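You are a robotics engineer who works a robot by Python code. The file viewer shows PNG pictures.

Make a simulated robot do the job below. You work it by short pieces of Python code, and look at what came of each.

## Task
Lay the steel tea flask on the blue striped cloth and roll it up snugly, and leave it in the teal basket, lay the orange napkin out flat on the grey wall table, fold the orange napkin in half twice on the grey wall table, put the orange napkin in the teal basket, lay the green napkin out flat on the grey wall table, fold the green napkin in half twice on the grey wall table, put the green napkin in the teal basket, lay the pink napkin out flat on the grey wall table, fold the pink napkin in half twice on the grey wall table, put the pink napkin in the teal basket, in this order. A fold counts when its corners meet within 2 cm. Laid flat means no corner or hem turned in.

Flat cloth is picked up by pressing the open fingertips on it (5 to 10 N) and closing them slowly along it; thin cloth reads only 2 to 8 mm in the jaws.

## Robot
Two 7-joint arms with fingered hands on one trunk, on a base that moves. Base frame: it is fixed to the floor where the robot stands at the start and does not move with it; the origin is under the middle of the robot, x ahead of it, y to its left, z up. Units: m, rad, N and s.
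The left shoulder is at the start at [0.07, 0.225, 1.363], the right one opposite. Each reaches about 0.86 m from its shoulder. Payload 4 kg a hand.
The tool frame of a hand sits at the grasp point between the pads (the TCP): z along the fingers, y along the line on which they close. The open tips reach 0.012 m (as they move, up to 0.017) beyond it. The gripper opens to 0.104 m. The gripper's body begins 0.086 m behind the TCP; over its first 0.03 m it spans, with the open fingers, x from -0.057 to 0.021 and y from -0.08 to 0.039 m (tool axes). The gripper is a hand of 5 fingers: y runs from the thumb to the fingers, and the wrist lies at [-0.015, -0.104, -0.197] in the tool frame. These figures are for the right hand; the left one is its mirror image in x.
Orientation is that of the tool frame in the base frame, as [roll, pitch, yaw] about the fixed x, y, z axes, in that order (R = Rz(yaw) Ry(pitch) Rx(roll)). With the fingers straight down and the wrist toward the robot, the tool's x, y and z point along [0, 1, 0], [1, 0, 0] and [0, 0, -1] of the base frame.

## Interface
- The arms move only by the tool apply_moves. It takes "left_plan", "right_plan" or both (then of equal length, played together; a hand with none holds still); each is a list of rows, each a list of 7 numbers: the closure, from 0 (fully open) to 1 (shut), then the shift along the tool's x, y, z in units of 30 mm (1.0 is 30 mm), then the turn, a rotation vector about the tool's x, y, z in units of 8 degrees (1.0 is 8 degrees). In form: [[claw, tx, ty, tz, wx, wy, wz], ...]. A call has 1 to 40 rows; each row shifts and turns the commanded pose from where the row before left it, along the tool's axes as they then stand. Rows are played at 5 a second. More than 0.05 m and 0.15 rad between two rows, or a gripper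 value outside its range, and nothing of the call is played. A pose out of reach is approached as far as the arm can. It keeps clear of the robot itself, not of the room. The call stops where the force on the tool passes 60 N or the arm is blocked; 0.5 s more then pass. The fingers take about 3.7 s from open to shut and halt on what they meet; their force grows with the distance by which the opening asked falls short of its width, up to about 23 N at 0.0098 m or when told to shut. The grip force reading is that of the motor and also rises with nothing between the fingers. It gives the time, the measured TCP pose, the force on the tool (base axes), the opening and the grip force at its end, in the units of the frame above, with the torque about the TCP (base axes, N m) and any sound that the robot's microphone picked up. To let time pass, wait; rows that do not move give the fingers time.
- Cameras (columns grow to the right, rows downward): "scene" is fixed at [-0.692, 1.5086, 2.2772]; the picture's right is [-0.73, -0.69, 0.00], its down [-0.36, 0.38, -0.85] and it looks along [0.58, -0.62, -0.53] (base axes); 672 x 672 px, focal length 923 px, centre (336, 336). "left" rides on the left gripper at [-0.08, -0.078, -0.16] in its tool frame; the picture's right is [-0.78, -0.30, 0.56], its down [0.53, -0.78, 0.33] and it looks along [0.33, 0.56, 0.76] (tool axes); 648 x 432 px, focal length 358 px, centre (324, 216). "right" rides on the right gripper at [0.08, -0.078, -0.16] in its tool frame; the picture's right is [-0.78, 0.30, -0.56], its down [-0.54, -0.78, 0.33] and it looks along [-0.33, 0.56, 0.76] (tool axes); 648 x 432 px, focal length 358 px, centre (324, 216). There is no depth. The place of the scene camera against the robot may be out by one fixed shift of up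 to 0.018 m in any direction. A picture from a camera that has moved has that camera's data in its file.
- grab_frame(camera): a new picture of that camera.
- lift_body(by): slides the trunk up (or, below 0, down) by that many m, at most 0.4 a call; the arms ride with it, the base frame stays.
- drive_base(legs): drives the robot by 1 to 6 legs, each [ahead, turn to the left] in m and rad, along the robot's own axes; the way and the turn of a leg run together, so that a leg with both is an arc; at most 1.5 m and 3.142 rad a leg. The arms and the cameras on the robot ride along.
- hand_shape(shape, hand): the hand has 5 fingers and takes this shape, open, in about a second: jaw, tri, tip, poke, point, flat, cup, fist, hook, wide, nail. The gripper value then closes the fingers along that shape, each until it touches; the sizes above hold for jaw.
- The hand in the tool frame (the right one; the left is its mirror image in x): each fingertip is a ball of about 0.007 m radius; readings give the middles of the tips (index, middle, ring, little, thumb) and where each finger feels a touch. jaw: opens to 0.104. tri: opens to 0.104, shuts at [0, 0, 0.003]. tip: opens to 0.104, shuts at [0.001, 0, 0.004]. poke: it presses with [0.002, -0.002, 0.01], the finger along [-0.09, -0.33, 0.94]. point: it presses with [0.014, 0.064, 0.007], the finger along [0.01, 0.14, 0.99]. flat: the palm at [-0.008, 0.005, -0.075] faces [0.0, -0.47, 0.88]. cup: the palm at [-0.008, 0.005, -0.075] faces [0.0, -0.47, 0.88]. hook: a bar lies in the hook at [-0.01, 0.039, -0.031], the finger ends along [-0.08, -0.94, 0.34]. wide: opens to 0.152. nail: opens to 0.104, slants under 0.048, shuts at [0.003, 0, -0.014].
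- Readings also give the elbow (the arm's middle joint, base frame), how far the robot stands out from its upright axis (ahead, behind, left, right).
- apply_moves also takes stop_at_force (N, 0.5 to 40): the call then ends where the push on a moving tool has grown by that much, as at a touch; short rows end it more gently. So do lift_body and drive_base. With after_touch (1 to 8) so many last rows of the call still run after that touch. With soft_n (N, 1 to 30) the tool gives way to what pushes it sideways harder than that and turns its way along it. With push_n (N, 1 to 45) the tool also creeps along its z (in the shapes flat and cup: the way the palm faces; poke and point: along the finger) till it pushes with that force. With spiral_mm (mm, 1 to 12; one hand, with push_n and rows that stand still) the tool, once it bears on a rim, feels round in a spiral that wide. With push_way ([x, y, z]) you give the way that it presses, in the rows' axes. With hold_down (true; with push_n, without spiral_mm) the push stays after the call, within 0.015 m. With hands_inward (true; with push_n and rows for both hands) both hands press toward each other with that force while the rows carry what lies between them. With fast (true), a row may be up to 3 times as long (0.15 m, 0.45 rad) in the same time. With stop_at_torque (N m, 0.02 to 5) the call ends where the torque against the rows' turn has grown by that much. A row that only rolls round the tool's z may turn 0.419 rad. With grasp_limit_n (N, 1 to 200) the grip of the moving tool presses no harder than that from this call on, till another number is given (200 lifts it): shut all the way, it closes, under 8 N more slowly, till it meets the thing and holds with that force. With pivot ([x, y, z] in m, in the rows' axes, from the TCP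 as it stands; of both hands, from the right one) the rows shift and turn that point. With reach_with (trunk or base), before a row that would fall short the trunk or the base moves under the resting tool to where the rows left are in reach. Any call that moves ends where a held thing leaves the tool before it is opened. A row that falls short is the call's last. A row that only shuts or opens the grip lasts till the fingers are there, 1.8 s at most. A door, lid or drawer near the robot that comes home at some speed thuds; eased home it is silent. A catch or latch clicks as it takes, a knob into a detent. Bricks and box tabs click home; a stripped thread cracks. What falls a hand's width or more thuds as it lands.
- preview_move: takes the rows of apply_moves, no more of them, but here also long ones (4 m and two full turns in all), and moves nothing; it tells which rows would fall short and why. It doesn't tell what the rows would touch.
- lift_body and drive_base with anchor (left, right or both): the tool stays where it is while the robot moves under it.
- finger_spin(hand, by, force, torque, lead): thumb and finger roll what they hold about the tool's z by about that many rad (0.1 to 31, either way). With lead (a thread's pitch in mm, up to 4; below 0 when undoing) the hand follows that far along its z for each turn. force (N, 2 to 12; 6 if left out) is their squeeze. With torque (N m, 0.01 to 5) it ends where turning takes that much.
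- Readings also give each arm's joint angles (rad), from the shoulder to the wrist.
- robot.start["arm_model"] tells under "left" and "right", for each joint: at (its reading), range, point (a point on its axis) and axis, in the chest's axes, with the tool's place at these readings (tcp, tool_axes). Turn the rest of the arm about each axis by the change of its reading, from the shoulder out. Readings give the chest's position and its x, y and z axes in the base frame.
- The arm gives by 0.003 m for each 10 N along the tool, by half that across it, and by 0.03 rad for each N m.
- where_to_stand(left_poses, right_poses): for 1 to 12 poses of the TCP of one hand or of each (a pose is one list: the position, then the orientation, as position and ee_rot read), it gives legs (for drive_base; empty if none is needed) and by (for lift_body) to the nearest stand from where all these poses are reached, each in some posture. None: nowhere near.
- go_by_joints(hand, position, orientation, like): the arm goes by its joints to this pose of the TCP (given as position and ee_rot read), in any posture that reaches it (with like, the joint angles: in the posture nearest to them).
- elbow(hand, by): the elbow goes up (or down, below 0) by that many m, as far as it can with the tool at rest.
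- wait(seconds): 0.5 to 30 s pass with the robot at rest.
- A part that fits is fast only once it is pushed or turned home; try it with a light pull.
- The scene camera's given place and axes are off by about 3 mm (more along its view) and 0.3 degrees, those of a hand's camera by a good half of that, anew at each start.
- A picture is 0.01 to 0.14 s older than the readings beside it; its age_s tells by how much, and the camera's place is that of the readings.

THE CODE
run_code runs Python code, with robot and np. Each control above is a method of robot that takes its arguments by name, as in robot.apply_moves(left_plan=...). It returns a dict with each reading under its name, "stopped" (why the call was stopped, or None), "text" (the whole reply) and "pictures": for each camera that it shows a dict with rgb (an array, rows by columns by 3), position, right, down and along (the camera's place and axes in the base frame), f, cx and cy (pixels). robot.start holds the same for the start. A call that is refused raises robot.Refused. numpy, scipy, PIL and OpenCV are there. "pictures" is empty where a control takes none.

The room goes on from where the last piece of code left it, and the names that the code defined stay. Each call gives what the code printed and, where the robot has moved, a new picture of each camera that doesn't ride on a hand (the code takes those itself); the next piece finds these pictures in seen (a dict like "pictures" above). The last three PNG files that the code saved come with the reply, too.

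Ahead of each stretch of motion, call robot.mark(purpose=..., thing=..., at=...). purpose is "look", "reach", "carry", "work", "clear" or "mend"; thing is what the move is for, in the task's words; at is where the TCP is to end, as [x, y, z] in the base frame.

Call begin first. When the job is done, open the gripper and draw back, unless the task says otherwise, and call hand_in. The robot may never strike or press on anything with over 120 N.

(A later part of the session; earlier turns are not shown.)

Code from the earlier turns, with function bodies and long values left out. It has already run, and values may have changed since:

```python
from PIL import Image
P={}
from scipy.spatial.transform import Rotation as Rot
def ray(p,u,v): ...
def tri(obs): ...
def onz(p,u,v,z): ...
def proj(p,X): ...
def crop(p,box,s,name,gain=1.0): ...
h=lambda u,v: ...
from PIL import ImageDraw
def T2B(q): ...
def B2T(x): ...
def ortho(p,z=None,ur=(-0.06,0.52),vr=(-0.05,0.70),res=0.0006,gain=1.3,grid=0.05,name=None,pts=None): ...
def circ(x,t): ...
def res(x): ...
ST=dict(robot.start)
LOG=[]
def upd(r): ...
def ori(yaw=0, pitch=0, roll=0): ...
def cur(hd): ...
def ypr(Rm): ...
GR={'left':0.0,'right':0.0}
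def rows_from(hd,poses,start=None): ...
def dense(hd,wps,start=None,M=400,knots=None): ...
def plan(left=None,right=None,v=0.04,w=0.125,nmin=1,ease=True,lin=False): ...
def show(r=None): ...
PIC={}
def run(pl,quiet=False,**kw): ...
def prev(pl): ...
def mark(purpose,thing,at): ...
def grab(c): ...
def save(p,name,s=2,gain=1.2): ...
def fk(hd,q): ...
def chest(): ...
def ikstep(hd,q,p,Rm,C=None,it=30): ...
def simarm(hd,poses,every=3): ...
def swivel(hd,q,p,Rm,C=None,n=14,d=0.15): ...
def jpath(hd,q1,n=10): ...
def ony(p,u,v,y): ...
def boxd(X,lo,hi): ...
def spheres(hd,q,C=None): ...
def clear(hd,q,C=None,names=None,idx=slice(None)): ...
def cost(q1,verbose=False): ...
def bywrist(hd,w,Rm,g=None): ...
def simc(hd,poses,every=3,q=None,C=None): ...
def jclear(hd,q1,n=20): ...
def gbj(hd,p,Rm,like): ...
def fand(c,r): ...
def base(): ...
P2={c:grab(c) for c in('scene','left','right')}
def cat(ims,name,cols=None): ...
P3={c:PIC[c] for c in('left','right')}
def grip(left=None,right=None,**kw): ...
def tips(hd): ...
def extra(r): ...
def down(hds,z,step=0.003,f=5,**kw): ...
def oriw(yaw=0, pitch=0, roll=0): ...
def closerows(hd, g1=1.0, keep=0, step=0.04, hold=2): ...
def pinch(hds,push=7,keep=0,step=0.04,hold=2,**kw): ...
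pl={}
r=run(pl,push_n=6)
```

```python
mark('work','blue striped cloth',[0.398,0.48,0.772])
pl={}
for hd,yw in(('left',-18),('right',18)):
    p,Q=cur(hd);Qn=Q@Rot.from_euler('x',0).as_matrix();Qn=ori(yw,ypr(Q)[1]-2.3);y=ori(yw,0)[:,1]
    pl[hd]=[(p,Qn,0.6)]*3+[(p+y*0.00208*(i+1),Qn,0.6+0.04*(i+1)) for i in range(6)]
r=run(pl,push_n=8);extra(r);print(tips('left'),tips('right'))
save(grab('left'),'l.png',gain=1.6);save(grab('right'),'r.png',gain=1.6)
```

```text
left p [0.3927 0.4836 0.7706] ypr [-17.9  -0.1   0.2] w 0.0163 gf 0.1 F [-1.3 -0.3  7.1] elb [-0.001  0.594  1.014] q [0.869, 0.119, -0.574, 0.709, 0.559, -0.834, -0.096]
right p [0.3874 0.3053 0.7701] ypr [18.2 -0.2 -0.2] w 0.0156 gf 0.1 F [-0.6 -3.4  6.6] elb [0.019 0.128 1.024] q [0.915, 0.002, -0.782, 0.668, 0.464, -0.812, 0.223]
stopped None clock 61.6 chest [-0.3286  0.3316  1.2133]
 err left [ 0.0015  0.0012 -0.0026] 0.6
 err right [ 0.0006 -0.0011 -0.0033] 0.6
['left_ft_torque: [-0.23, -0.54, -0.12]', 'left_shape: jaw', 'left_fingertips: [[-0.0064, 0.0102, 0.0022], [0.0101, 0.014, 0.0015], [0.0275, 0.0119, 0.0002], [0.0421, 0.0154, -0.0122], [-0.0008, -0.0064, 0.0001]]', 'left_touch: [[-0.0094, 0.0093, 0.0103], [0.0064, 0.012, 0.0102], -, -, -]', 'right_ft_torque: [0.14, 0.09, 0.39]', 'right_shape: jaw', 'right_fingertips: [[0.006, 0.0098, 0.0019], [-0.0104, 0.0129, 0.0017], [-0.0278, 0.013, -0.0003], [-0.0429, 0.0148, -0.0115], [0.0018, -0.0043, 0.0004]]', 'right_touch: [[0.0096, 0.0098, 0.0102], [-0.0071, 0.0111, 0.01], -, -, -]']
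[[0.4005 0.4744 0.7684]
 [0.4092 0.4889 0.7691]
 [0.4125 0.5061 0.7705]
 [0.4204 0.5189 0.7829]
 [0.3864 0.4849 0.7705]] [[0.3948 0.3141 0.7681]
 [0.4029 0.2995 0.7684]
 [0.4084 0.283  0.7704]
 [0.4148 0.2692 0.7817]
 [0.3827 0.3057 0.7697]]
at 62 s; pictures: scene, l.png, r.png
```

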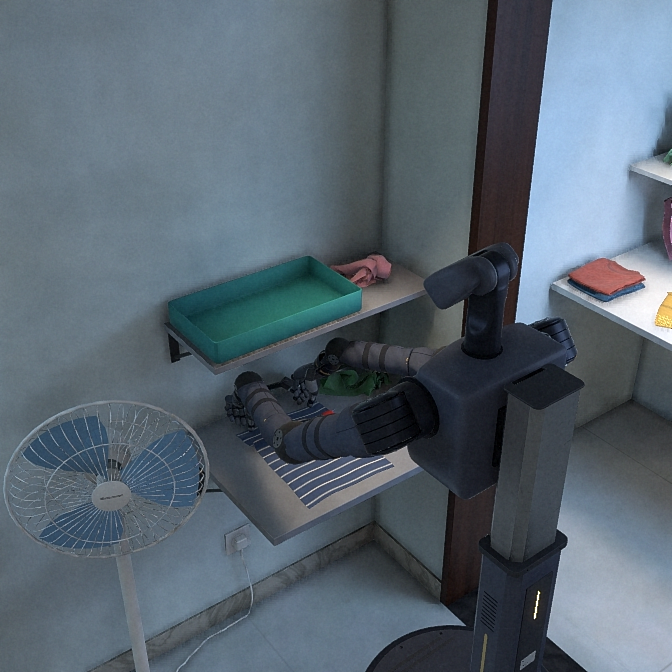

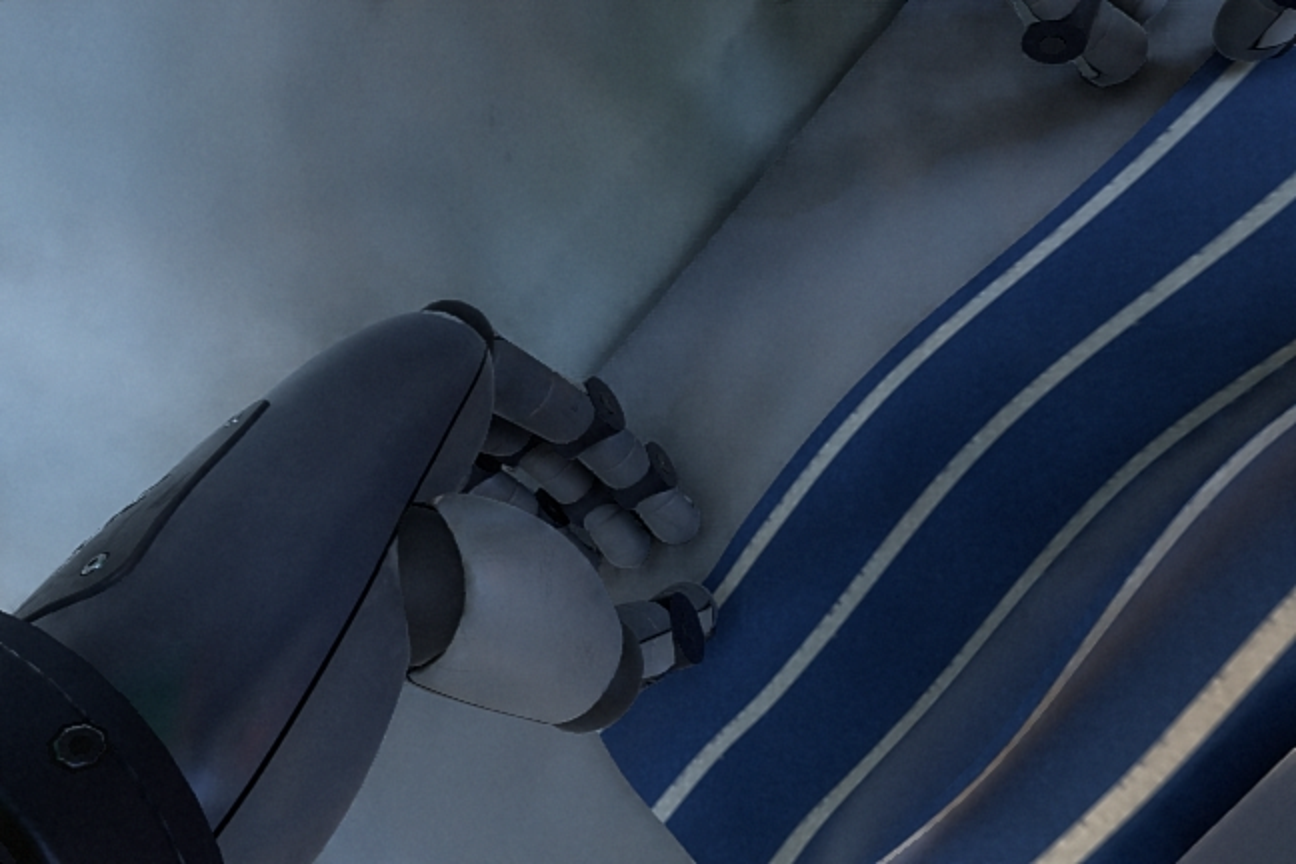

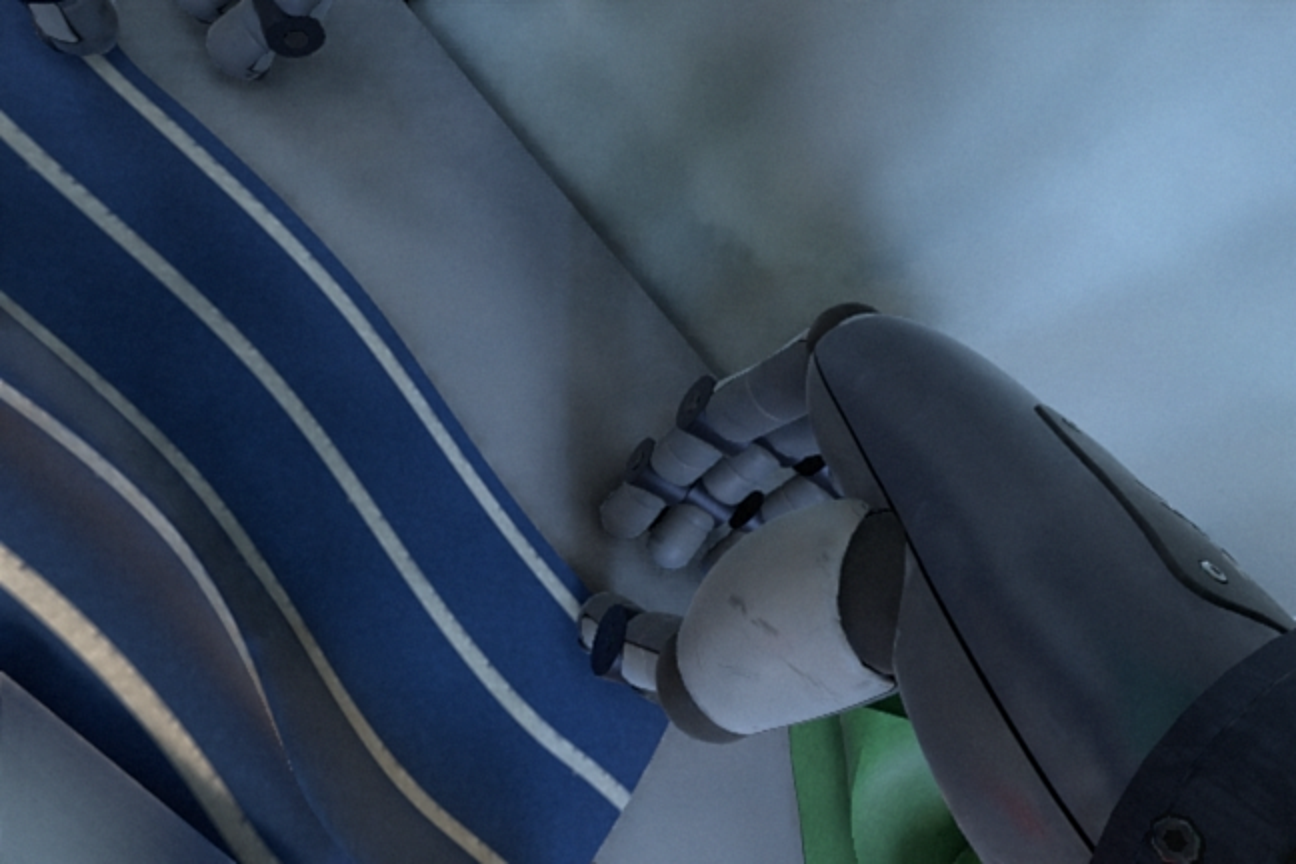

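```python
def zoom(p,box,s,gain=2.0):
    im=Image.fromarray(np.clip(p['rgb'].astype(float)*gain,0,255).astype(np.uint8)).crop(box);return im.resize((int(im.width*s),int(im.height*s)),Image.BICUBIC)
cat([zoom(PIC['left'],(490,0,648,70),4,2.6),zoom(PIC['right'],(0,0,180,70),4,2.6),zoom(P3['right'],(100,230,220,340),4,1.5),zoom(P2['right'],(60,120,140,235),4,1.8),zoom(PIC['left'],(280,190,400,350),3,2.6),zoom(P['left'],(310,330,410,432),4,1.5)],'tips.png',2)
crop(grab('scene'),(220,350,380,480),6,'s.png',1.8)
for l in LOG[-6:]: print(l['left_width'],l['left_fingertips'][0],l['left_fingertips'][4],l['right_width'],l['right_fingertips'][0],l['right_fingertips'][4])
```

```text
0.0329 [-0.0058, 0.0221, 0.0038] [0.0, -0.0233, 0.0029] 0.031 [0.0062, 0.0217, 0.004] [-0.0003, -0.0192, 0.0021]
0.0327 [-0.0065, 0.0209, 0.0053] [0.0, -0.0233, 0.0029] 0.0293 [0.0062, 0.0217, 0.004] [-0.0004, -0.0242, 0.0027]
0.0289 [-0.0054, 0.0222, 0.0043] [-0.0003, -0.0219, 0.0029] 0.0319 [0.0065, 0.0223, 0.0029] [0.0, -0.0232, 0.0034]
0.004 [-0.0041, 0.0085, 0.002] [0.0002, 0.0043, -0.0021] 0.0 [0.0075, 0.007, 0.005] [-0.0002, -0.0031, 0.0047]
0.0409 [-0.0058, 0.0284, 0.0046] [-0.001, -0.0275, 0.0025] 0.0445 [0.0063, 0.0279, 0.0038] [0.0013, -0.0323, 0.0028]
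0.0163 [-0.0064, 0.0102, 0.0022] [-0.0008, -0.0064, 0.0001] 0.0156 [0.006, 0.0098, 0.0019] [0.0018, -0.0043, 0.0004]
at 62 s; pictures: tips.png, s.png
```

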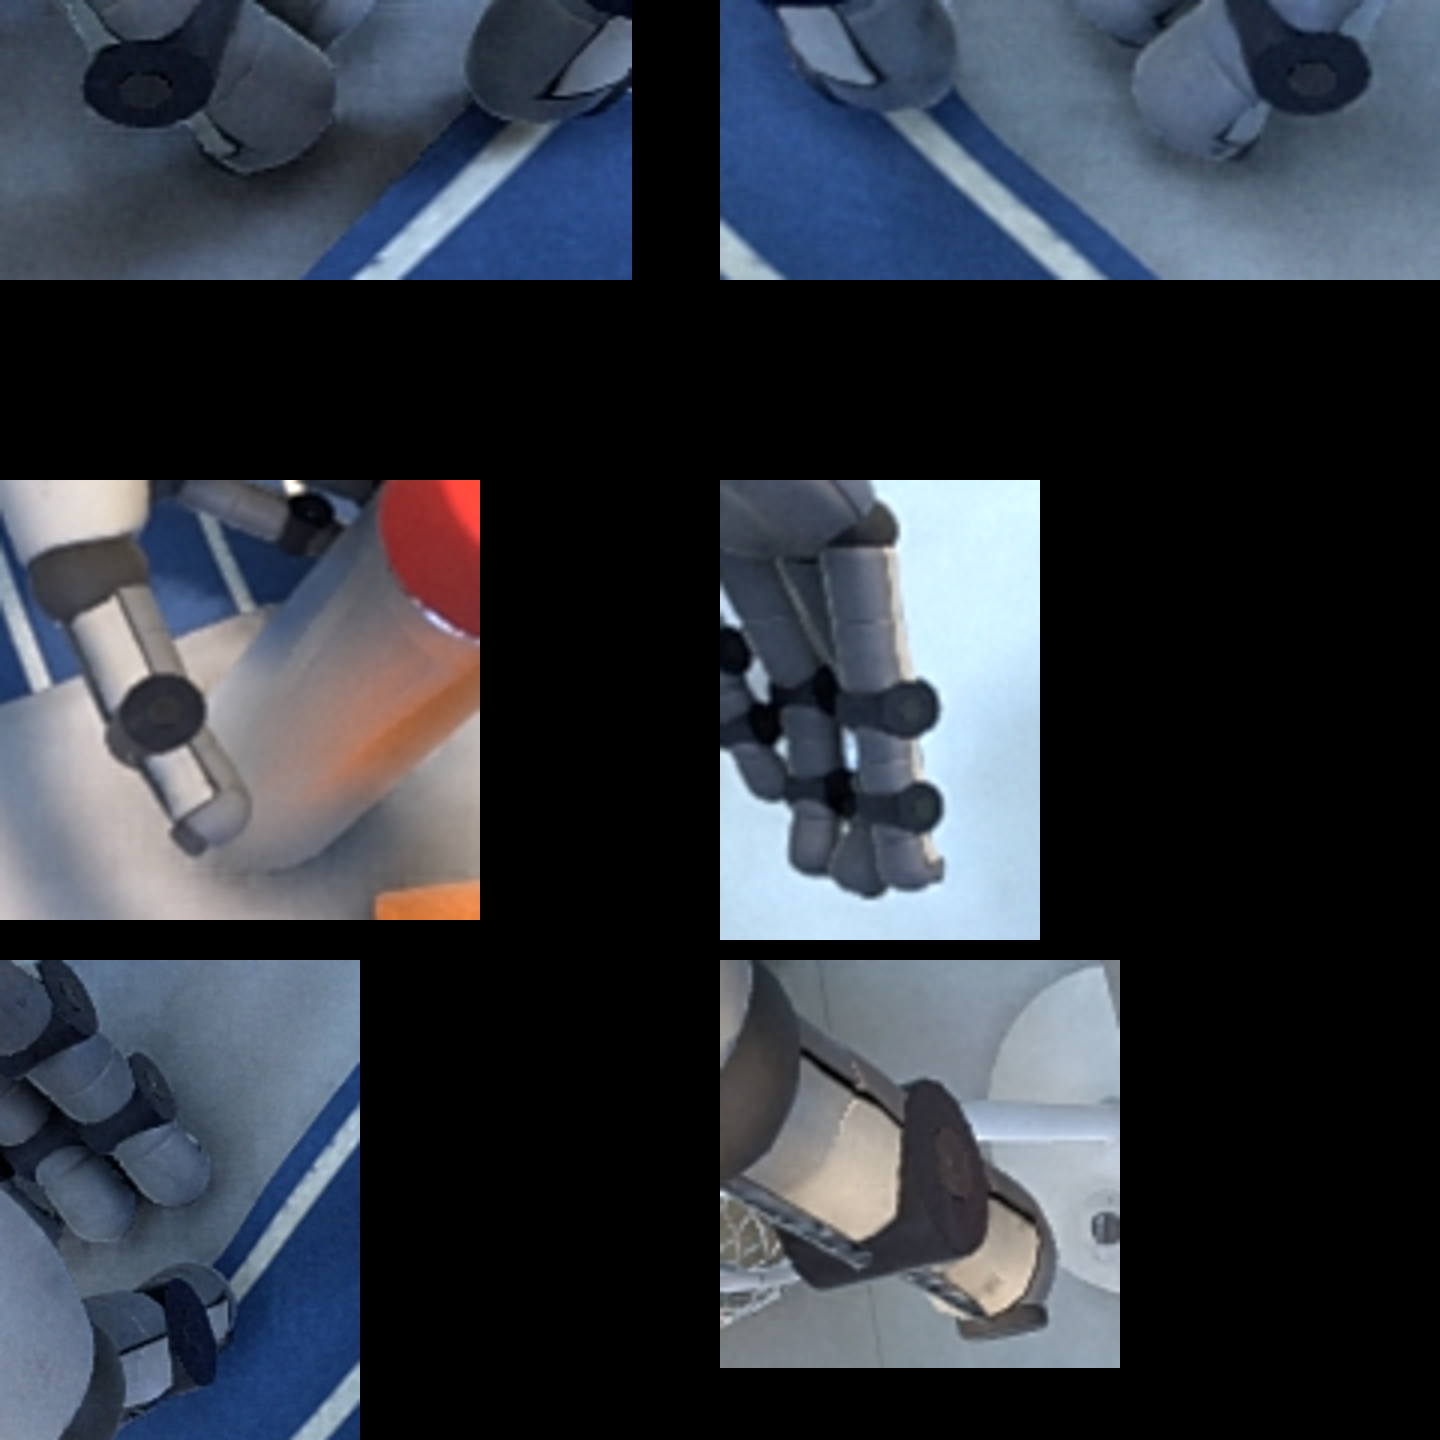

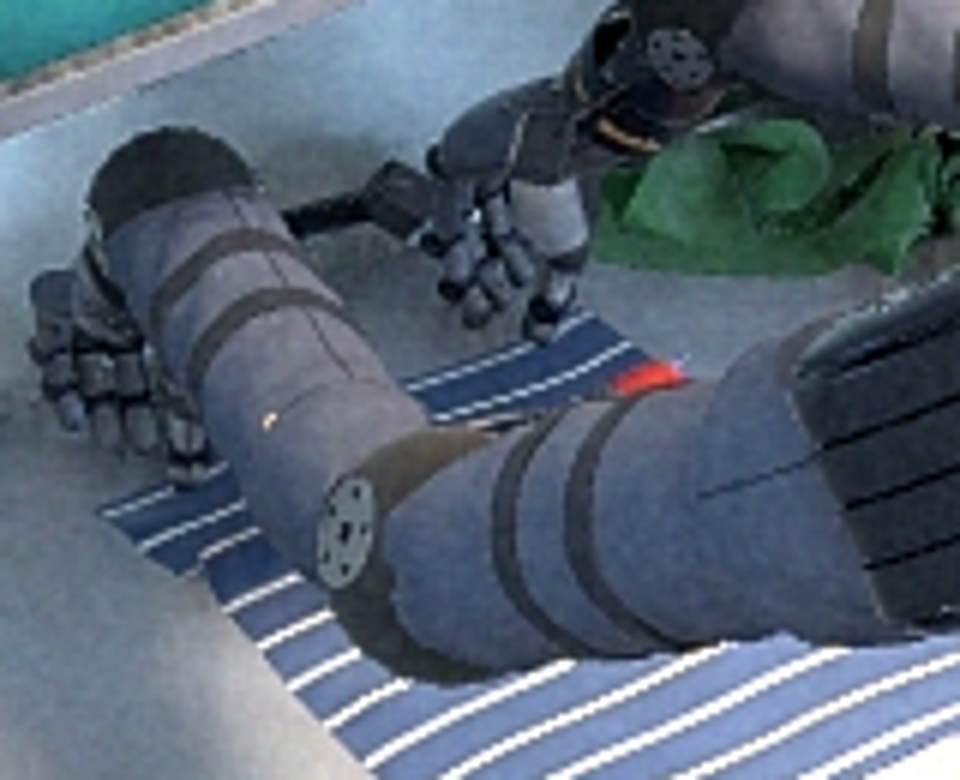

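```python
Lc,Rc=PIC['left'],PIC['right']
def t3(*obs):
    x,e=tri([(p,*h(u,v)) for p,u,v in obs]);return B2T(x),e
print('L index',t3((Lc,669,514),(Rc,236,46)),'L thumb',t3((Lc,686,612),(Rc,82,20)))
print('R index',t3((Rc,630,510),(Lc,1110,50)),'R thumb',t3((Rc,610,622),(Lc,1252,22)))
def overlay(p,pts,name=None,s=2,gain=1.6,box=None,r=4):
    im=Image.fromarray(np.clip(p['rgb'].astype(float)*gain,0,255).astype(np.uint8));box=box or (0,0,im.width,im.height)
    im=im.crop(box);im=im.resize((int(im.width*s),int(im.height*s)),Image.BICUBIC);d=ImageDraw.Draw(im)
    for i,q in enumerate(pts):
        x,y=(proj(p,T2B(q))-np.array(box[:2]))*s;d.ellipse([x-r,y-r,x+r,y+r],outline=(255,0,255));d.text((x+5,y-12),str(i),fill=(255,255,0))
    if name:im.save(name)
    return im
T=np.r_[tips('left'),tips('right')]
cat([overlay(Lc,T,s=2,gain=2.2),overlay(Rc,T,s=2,gain=2.2)],'ov.png',1)
```

```text
L index (array([0.4084, 0.4766, 0.7625]), array([0.0005, 0.0005])) L thumb (array([0.3793, 0.4889, 0.7668]), array([0.0018, 0.0018]))
R index (array([0.3987, 0.3161, 0.7697]), array([0.0007, 0.0007])) R thumb (array([0.3769, 0.2981, 0.7631]), array([0.0016, 0.0016]))
at 62 s; pictures: ov.png
```

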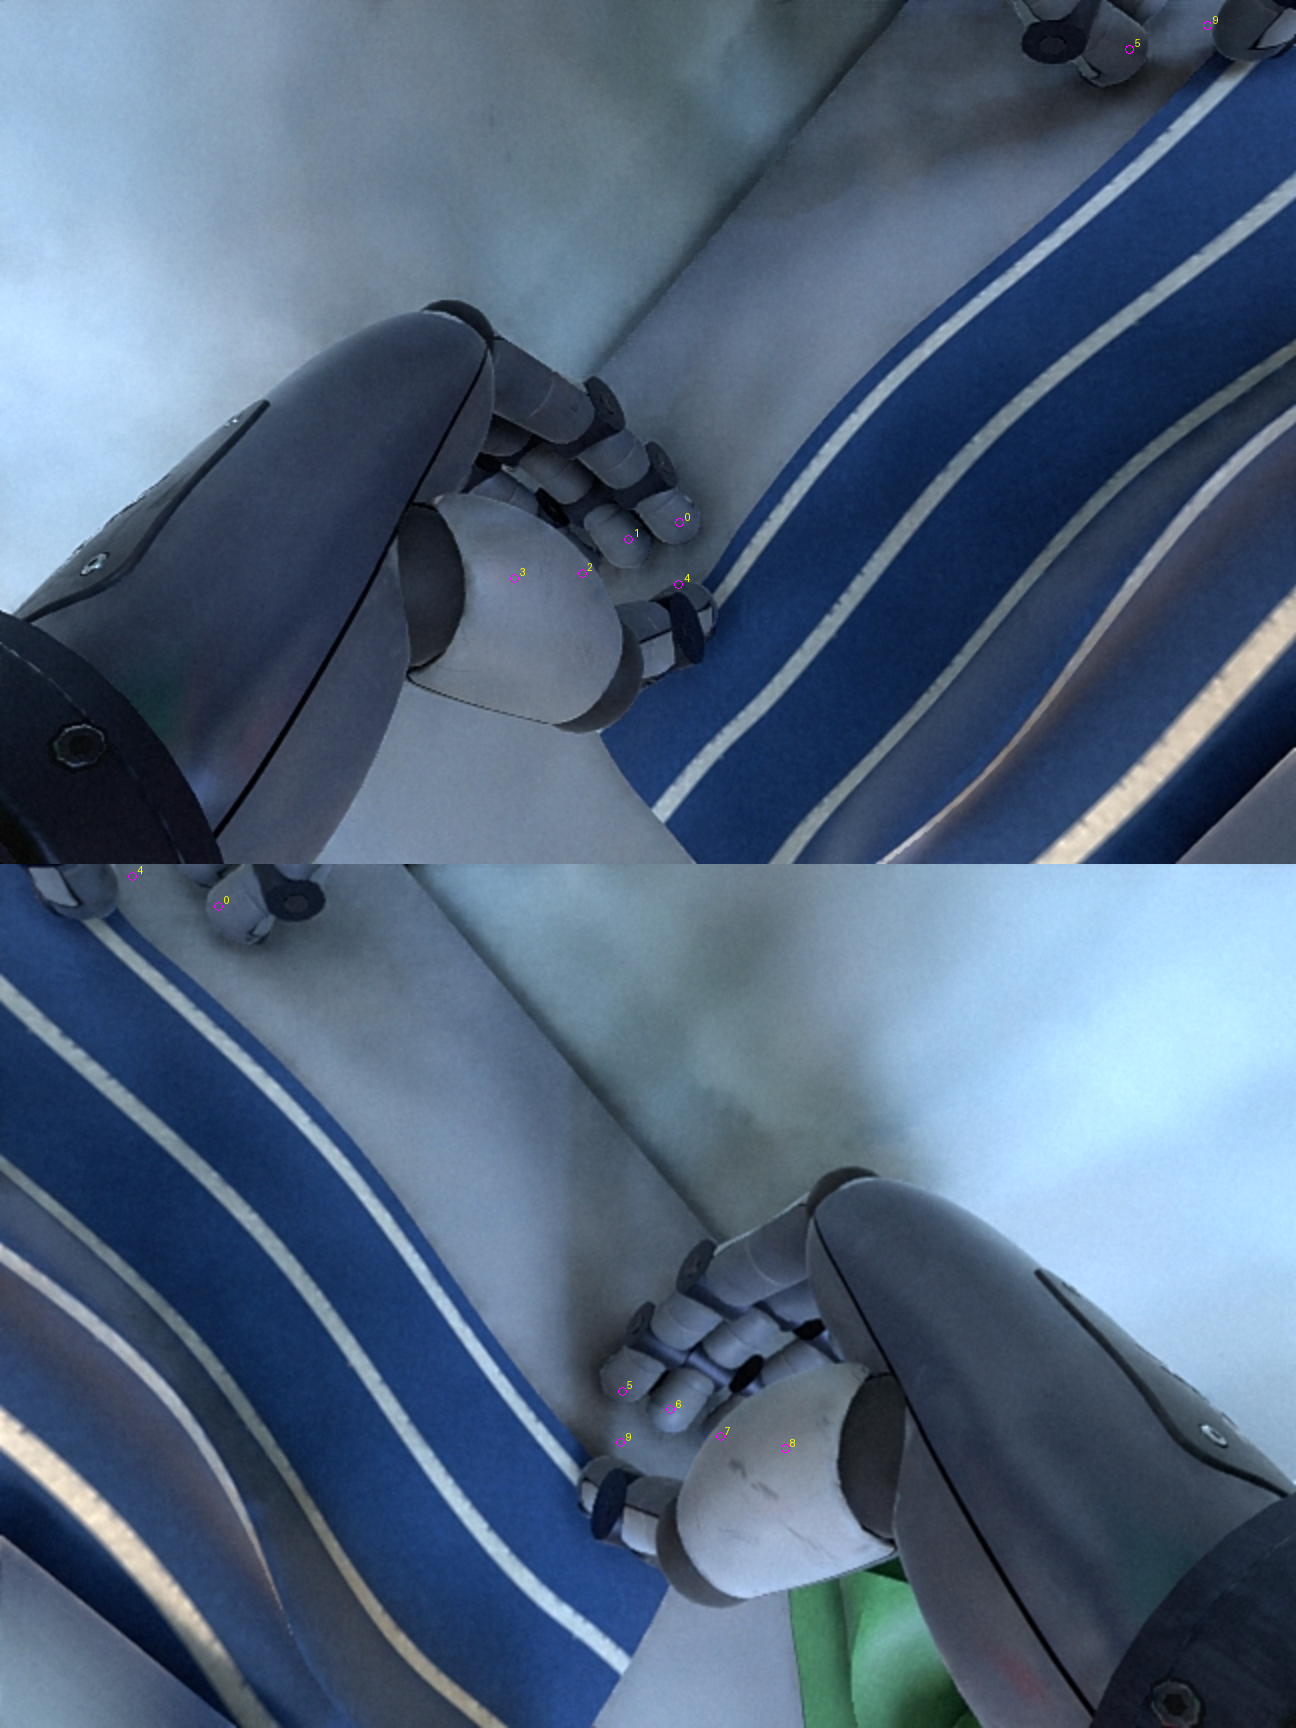

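```python
r=robot.grab_frame(camera='left');print(r['text']);print(r.keys())
```

```text
taken
dict_keys(['stopped', 'text', 'taken', 'pictures'])
at 62 s; pictures: none, as the robot has not moved
```

```python
r=upd(robot.wait(seconds=0.5));show();extra(r);print(tips('left'),tips('right'))
```

```text
left p [0.3932 0.4825 0.7733] ypr [-17.9  -0.    0.2] w 0.0175 gf 0.0 F [ 0.3 -1.4  9.8] elb [-0.     0.593  1.015] q [0.874, 0.117, -0.574, 0.709, 0.559, -0.838, -0.096]
right p [0.3875 0.3062 0.7728] ypr [18.2 -0.1 -0.1] w 0.0169 gf 0.0 F [ 0.8 -2.4  9. ] elb [0.02  0.13  1.024] q [0.918, 0.002, -0.782, 0.67, 0.464, -0.815, 0.223]
stopped None clock 62.6 chest [-0.3295  0.3317  1.2134]
['left_mean force: [-0.55, -1.58, 10.29]', 'left_ft_torque: [-0.24, -0.41, -0.12]', 'left_shape: jaw', 'left_fingertips: [[-0.0062, 0.0173, 0.0049], [0.0109, 0.016, 0.0045], [0.0265, 0.0157, 0.0002], [0.0423, 0.0184, -0.0116], [-0.0005, -0.0202, 0.0028]]', 'left_touch: [[-0.011, 0.0182, 0.0126], -, -, -, -]', 'right_mean force: [0.07, -2.23, 8.71]', 'right_ft_torque: [0.34, 0.39, 0.29]', 'right_shape: jaw', 'right_fingertips: [[0.0056, 0.0167, 0.0048], [-0.0111, 0.0156, 0.0048], [-0.0267, 0.0154, 0.0001], [-0.0437, 0.0186, -0.0128], [0.0016, -0.017, 0.003]]', 'right_touch: [[0.0101, 0.0179, 0.0127], -, -, -, -]']
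[[0.4077 0.4713 0.7684]
 [0.4117 0.488  0.7688]
 [0.4163 0.5029 0.7732]
 [0.4237 0.517  0.7851]
 [0.3738 0.4883 0.7705]] [[0.4016 0.3167 0.768 ]
 [0.4058 0.3005 0.768 ]
 [0.4105 0.2856 0.7727]
 [0.4188 0.2705 0.7857]
 [0.3709 0.3024 0.7698]]
at 63 s; pictures: scene
```

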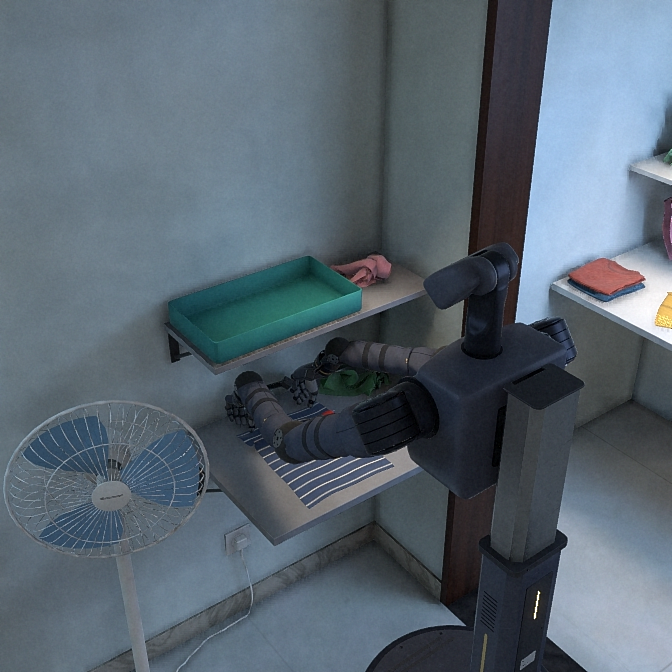

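```python
mark('mend','blue striped cloth',[0.37,0.49,0.773])
pl={};pl2={}
for hd,yw,du,dr in(('left',-18,0.031,0.033),('right',18,0.033,0.037)):
    p,Q=cur(hd);Qn=ori(yw,-1.0);g=GR[hd]
    a=p+[-du,0,0]
    pl[hd]=[(p+[-0.003,0,0.006],Qn,g),(p+[-du*0.55,0,0.008],Qn,g),(a+[0,0,0.005],Qn,g),(a+[0,0,0.001],Qn,g)]
r=run(pl,quiet=True)
for hd,yw,du,dr in(('left',-18,0.031,0.033),('right',18,0.033,0.037)):
    p,Q=cur(hd);g=GR[hd];p=np.r_[p[:2],p[2]-0.002]
    pl2[hd]=[(p,Q,g)]*3+[(p+[dr*(i+1)/7,0,0],Q,g) for i in range(7)]+[(p+[dr,0,0],Q,g)]*2
r=run(pl2,push_n=6);extra(r);print(tips('left'),tips('right'))
save(grab('left'),'l.png',gain=1.6);save(grab('right'),'r.png',gain=1.6)
```

```text
left p [0.3925 0.4838 0.7727] ypr [-18.   -1.4  -0.3] w 0.0175 gf 0.0 F [-2.3 -0.4  5.4] elb [0.003 0.591 1.019] q [0.89, 0.108, -0.567, 0.677, 0.571, -0.855, -0.113]
right p [0.3899 0.3064 0.7731] ypr [18.  -1.3  0.2] w 0.0135 gf 0.0 F [-2.5 -4.3  6.4] elb [0.023 0.136 1.031] q [0.942, -0.021, -0.764, 0.613, 0.482, -0.817, 0.192]
stopped None clock 66.9 chest [-0.3289  0.3317  1.2133]
 err left [-0.0016 -0.001   0.0023] 0.3
 err right [-0.0013  0.0009  0.0028] 0.1
['left_mean force: [-2.64, 0.55, 6.35]', 'left_ft_torque: [-0.19, -0.22, -0.09]', 'left_shape: jaw', 'left_fingertips: [[-0.0059, 0.0156, 0.0035], [0.0117, 0.0143, 0.0034], [0.0265, 0.0157, 0.0002], [0.0423, 0.0184, -0.0116], [0.0001, -0.0168, 0.0027]]', 'left_touch: [[-0.0096, 0.0173, 0.0115], -, -, -, -]', 'right_mean force: [-3.44, -3.44, 5.57]', 'right_ft_torque: [0.34, -0.05, 0.41]', 'right_shape: jaw', 'right_fingertips: [[0.0063, 0.0163, 0.0055], [-0.0107, 0.0152, 0.0041], [-0.0267, 0.0154, 0.0001], [-0.0437, 0.0186, -0.0128], [0.0009, -0.0161, 0.0038]]', 'right_touch: [[0.0105, 0.017, 0.0134], -, -, -, -]']
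[[0.4054 0.4734 0.7688]
 [0.4096 0.4905 0.7689]
 [0.4156 0.5042 0.772 ]
 [0.4234 0.5183 0.7836]
 [0.3765 0.4891 0.7704]] [[0.4033 0.3174 0.7673]
 [0.4076 0.3009 0.7686]
 [0.4128 0.2858 0.7726]
 [0.4214 0.2707 0.7853]
 [0.3742 0.3023 0.7697]]
at 67 s; pictures: scene, l.png, r.png
```

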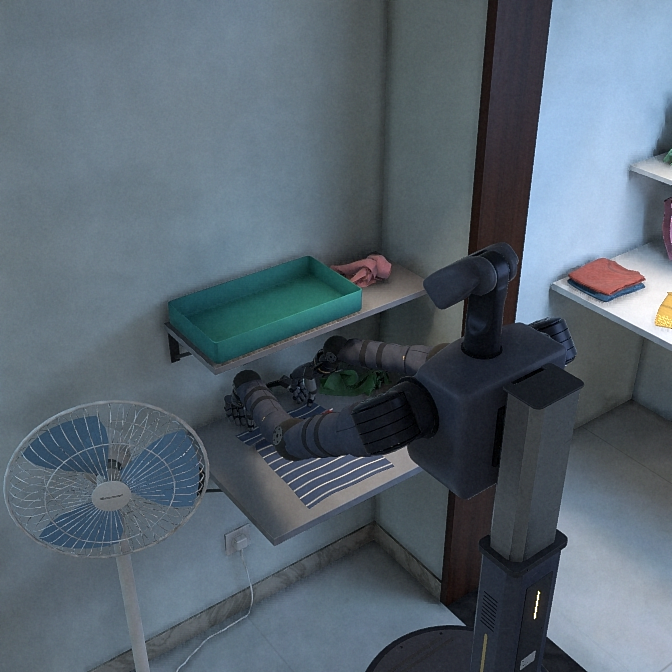

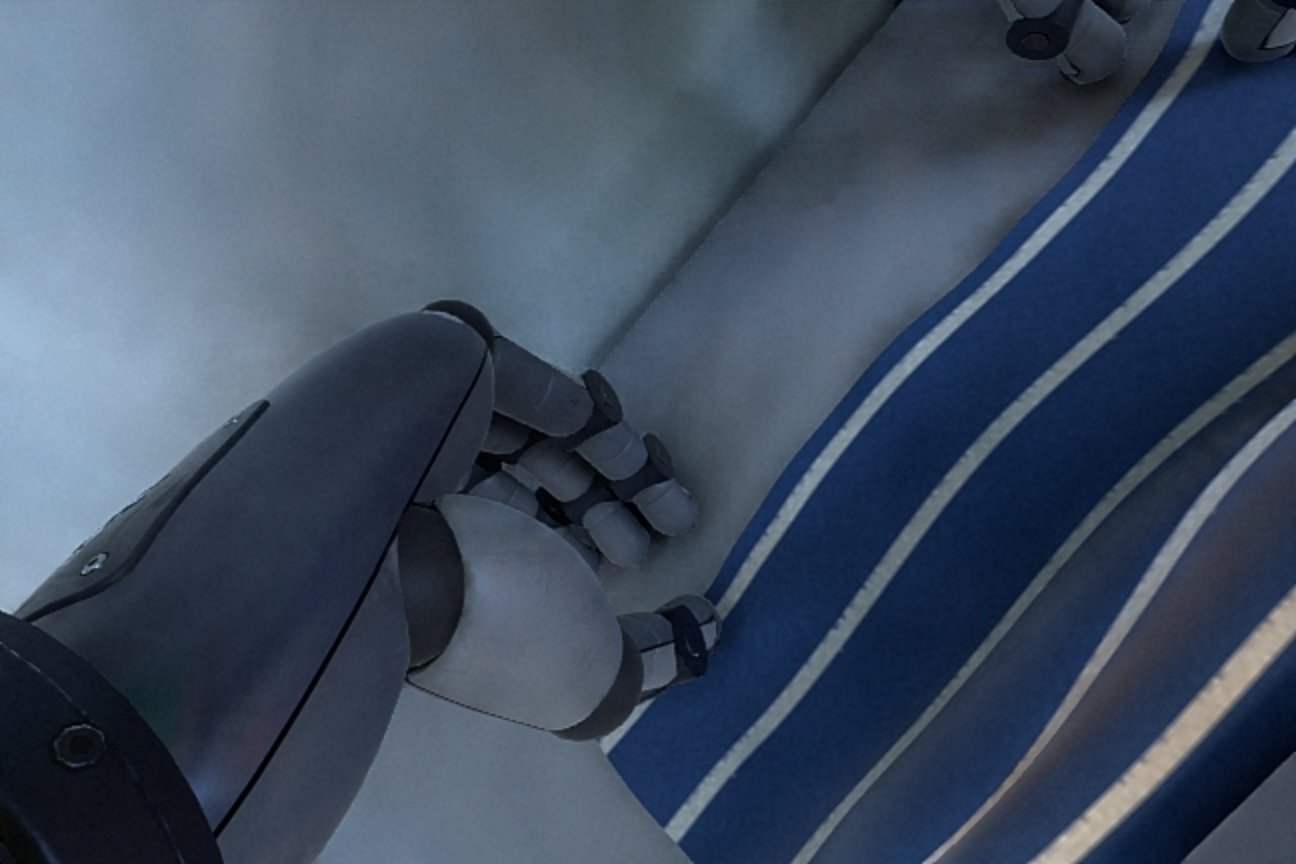

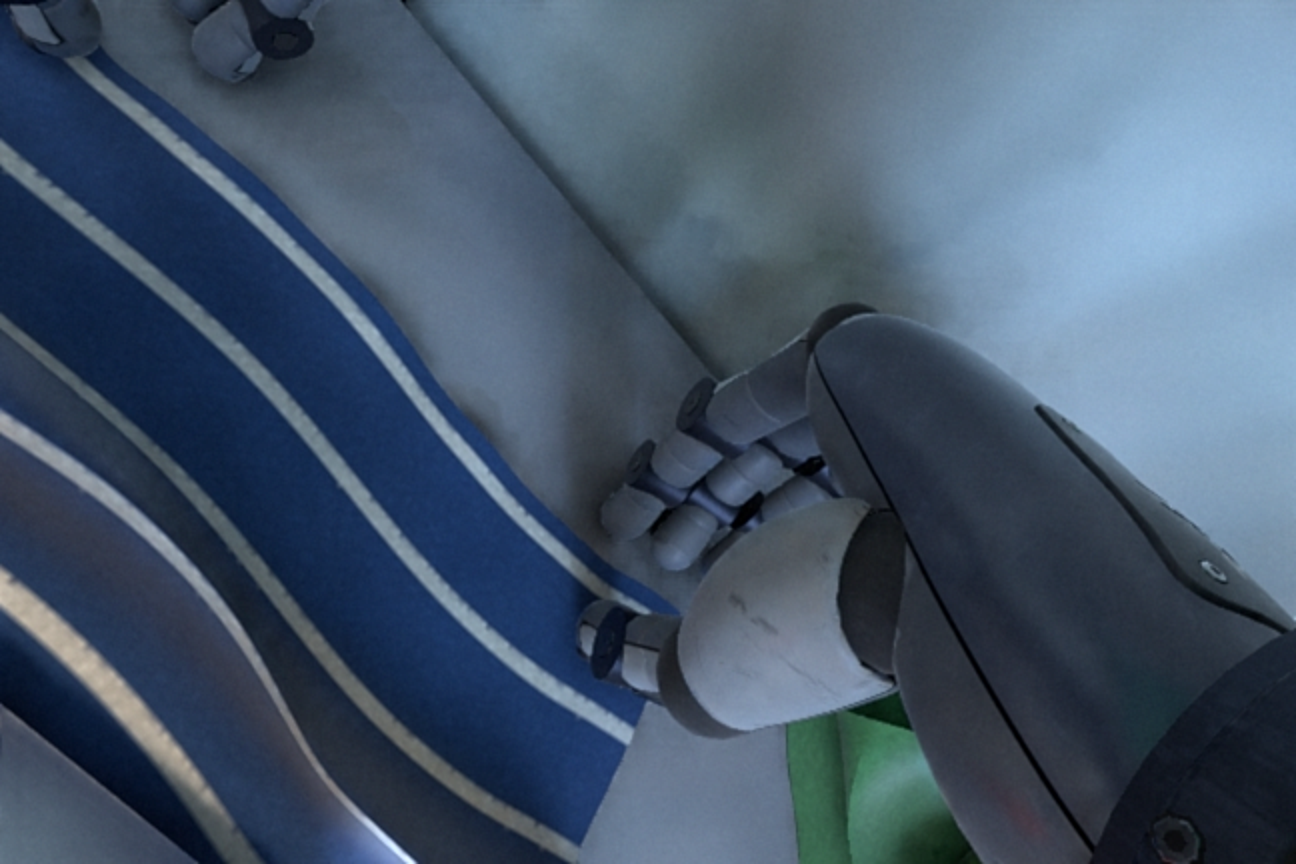

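```python
kw=dict(z=0.762,ur=(0.26,0.44),vr=(0.24,0.55),res=0.0005,gain=2.2,grid=0.02)
cat([ortho(Lc,**kw),ortho(Rc,**kw),ortho(PIC['left'],pts=np.r_[tips('left'),tips('right')],**kw),ortho(PIC['right'],pts=np.r_[tips('left'),tips('right')],**kw)],'o.png',2)
l=LOG[-2];print(B2T(l['left_position']),B2T(l['right_position']),l['left_ft_force'],l['right_ft_force'],l['left_fingertips'],l['right_fingertips'])
```

```text
[0.3612 0.4848 0.7724] [0.3542 0.3055 0.7723] [0.0, 0.4, 10.5] [2.0, -3.1, 5.1] [[-0.0066, 0.0151, 0.0039], [0.0109, 0.016, 0.0045], [0.0265, 0.0157, 0.0002], [0.0423, 0.0184, -0.0116], [0.0024, -0.0167, 0.0027]] [[0.0059, 0.0155, 0.0033], [-0.0107, 0.0152, 0.0041], [-0.0267, 0.0154, 0.0001], [-0.0437, 0.0186, -0.0128], [-0.001, -0.0166, 0.0028]]
at 67 s; pictures: o.png
```

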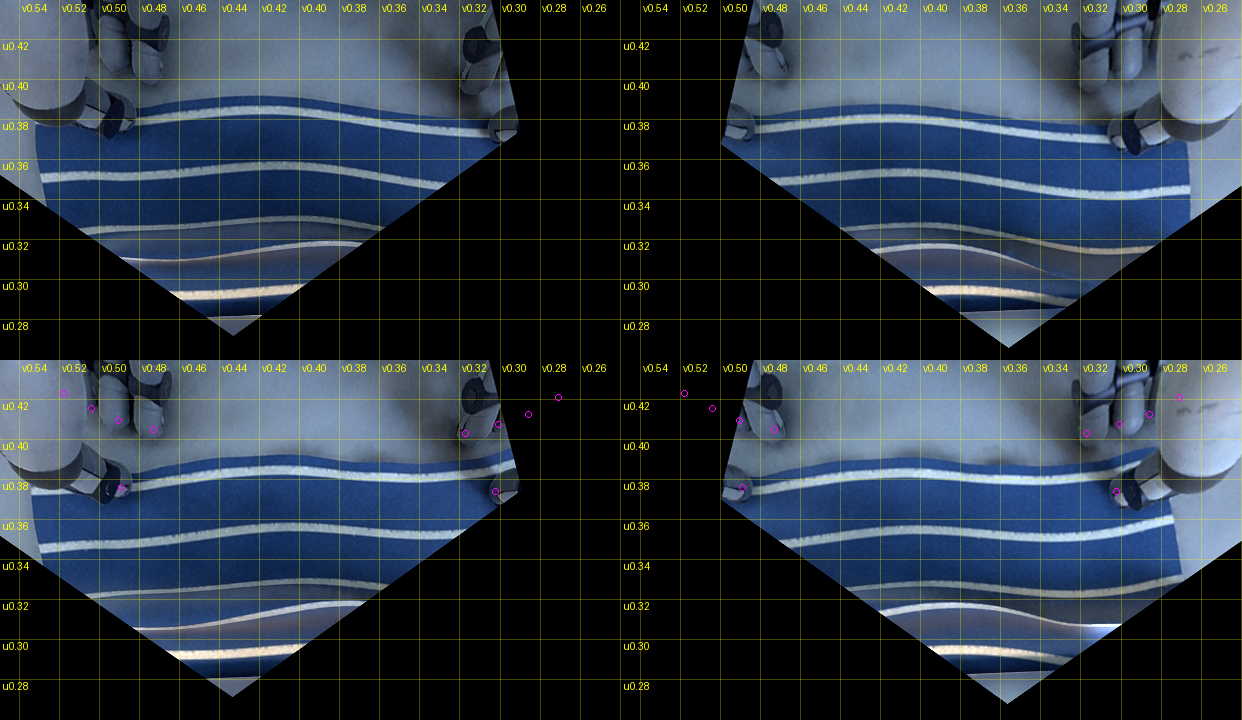

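```python
pl={}
for hd,yw,c in(('left',-18,[0.3635,0.487]),('right',18,[0.365,0.309])):
    p,Q=cur(hd);Qn=ori(yw,0.5);c=np.r_[c,0.79];g0=GR[hd];n=10
    pl[hd]=[(np.r_[(p+(c-p)*(i+1)/n)[:2],min(0.792,p[2]+0.008*(i+1))],Qn,g0+(0.34-g0)*(i+1)/n) for i in range(n)]+[(np.r_[c[:2],z],Qn,0.34) for z in(0.785,0.779,0.776)]
mark('reach','blue striped cloth',[0.3635,0.487,0.773])
r=run(pl);print(tips('left'),tips('right'))
r=grip(left=[0.34]*6,right=[0.34]*6,push_n=9);extra(r);print(tips('left'),tips('right'))
save(grab('left'),'l.png',gain=1.6);save(grab('right'),'r.png',gain=1.6)
```

```text
left p [0.3643 0.4886 0.7723] ypr [-18.1   0.2   0. ] w 0.068 gf 0.0 F [0.1 0.1 1.6] elb [-0.029  0.618  0.986] q [0.749, 0.197, -0.565, 0.967, 0.517, -0.923, -0.016]
right p [0.3663 0.308  0.7722] ypr [18.   0.4 -0.2] w 0.0669 gf 0.0 F [ 1.5 -2.1  3.3] elb [0.002 0.109 1.   ] q [0.827, 0.061, -0.78, 0.881, 0.393, -0.894, 0.305]
stopped None clock 70.0 chest [-0.3269  0.3321  1.2134]
 err left [ 0.0008  0.0016 -0.0037] 0.3
 err right [ 0.0013 -0.001  -0.0038] 0.2
[[0.4022 0.4702 0.7685]
 [0.4065 0.4864 0.7684]
 [0.4124 0.5011 0.7723]
 [0.4192 0.5146 0.7857]
 [0.3233 0.5017 0.7689]] [[0.4033 0.3262 0.7683]
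 [0.4089 0.3096 0.7687]
 [0.4147 0.2956 0.7726]
 [0.4207 0.2799 0.7851]
 [0.3267 0.2953 0.7691]]
left p [0.3648 0.4885 0.7725] ypr [-18.1   0.3   0.1] w 0.0705 gf 0.0 F [-1.3 -0.2  9.6] elb [-0.028  0.617  0.987] q [0.754, 0.192, -0.567, 0.951, 0.517, -0.916, -0.019]
right p [0.3661 0.309  0.7722] ypr [18.2  0.3 -0.2] w 0.0693 gf 0.1 F [ 2.9 -3.   8.1] elb [0.003 0.111 1.002] q [0.833, 0.054, -0.78, 0.864, 0.396, -0.887, 0.298]
stopped None clock 71.7 chest [-0.3289  0.3317  1.2133]
['left_mean force: [-0.41, 0.21, 7.37]', 'left_ft_torque: [0.13, -0.07, -0.11]', 'left_shape: jaw', 'left_fingertips: [[-0.0057, 0.0417, 0.0039], [0.011, 0.0408, 0.004], [0.0268, 0.0419, 0.0002], [0.0418, 0.0442, -0.0132], [-0.0002, -0.0431, 0.0032]]', 'left_touch: [-, [0.0092, 0.0409, 0.0116], -, -, -]', 'right_mean force: [2.36, -3.31, 7.49]', 'right_ft_torque: [-0.17, 0.59, 0.34]', 'right_shape: jaw', 'right_fingertips: [[0.0059, 0.0408, 0.0042], [-0.0117, 0.041, 0.0038], [-0.0268, 0.0422, 0.0], [-0.0436, 0.0431, -0.0125], [0.0002, -0.0416, 0.0028]]', 'right_touch: [-, [-0.0068, 0.042, 0.012], -, -, -]']
[[0.4027 0.4701 0.7688]
 [0.4071 0.4863 0.7688]
 [0.413  0.501  0.7726]
 [0.4197 0.5145 0.786 ]
 [0.3238 0.5016 0.7691]] [[0.4031 0.3273 0.7682]
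 [0.4087 0.3106 0.7687]
 [0.4145 0.2967 0.7725]
 [0.4206 0.281  0.7851]
 [0.3265 0.2962 0.7692]]
at 72 s; pictures: scene, l.png, r.png
```

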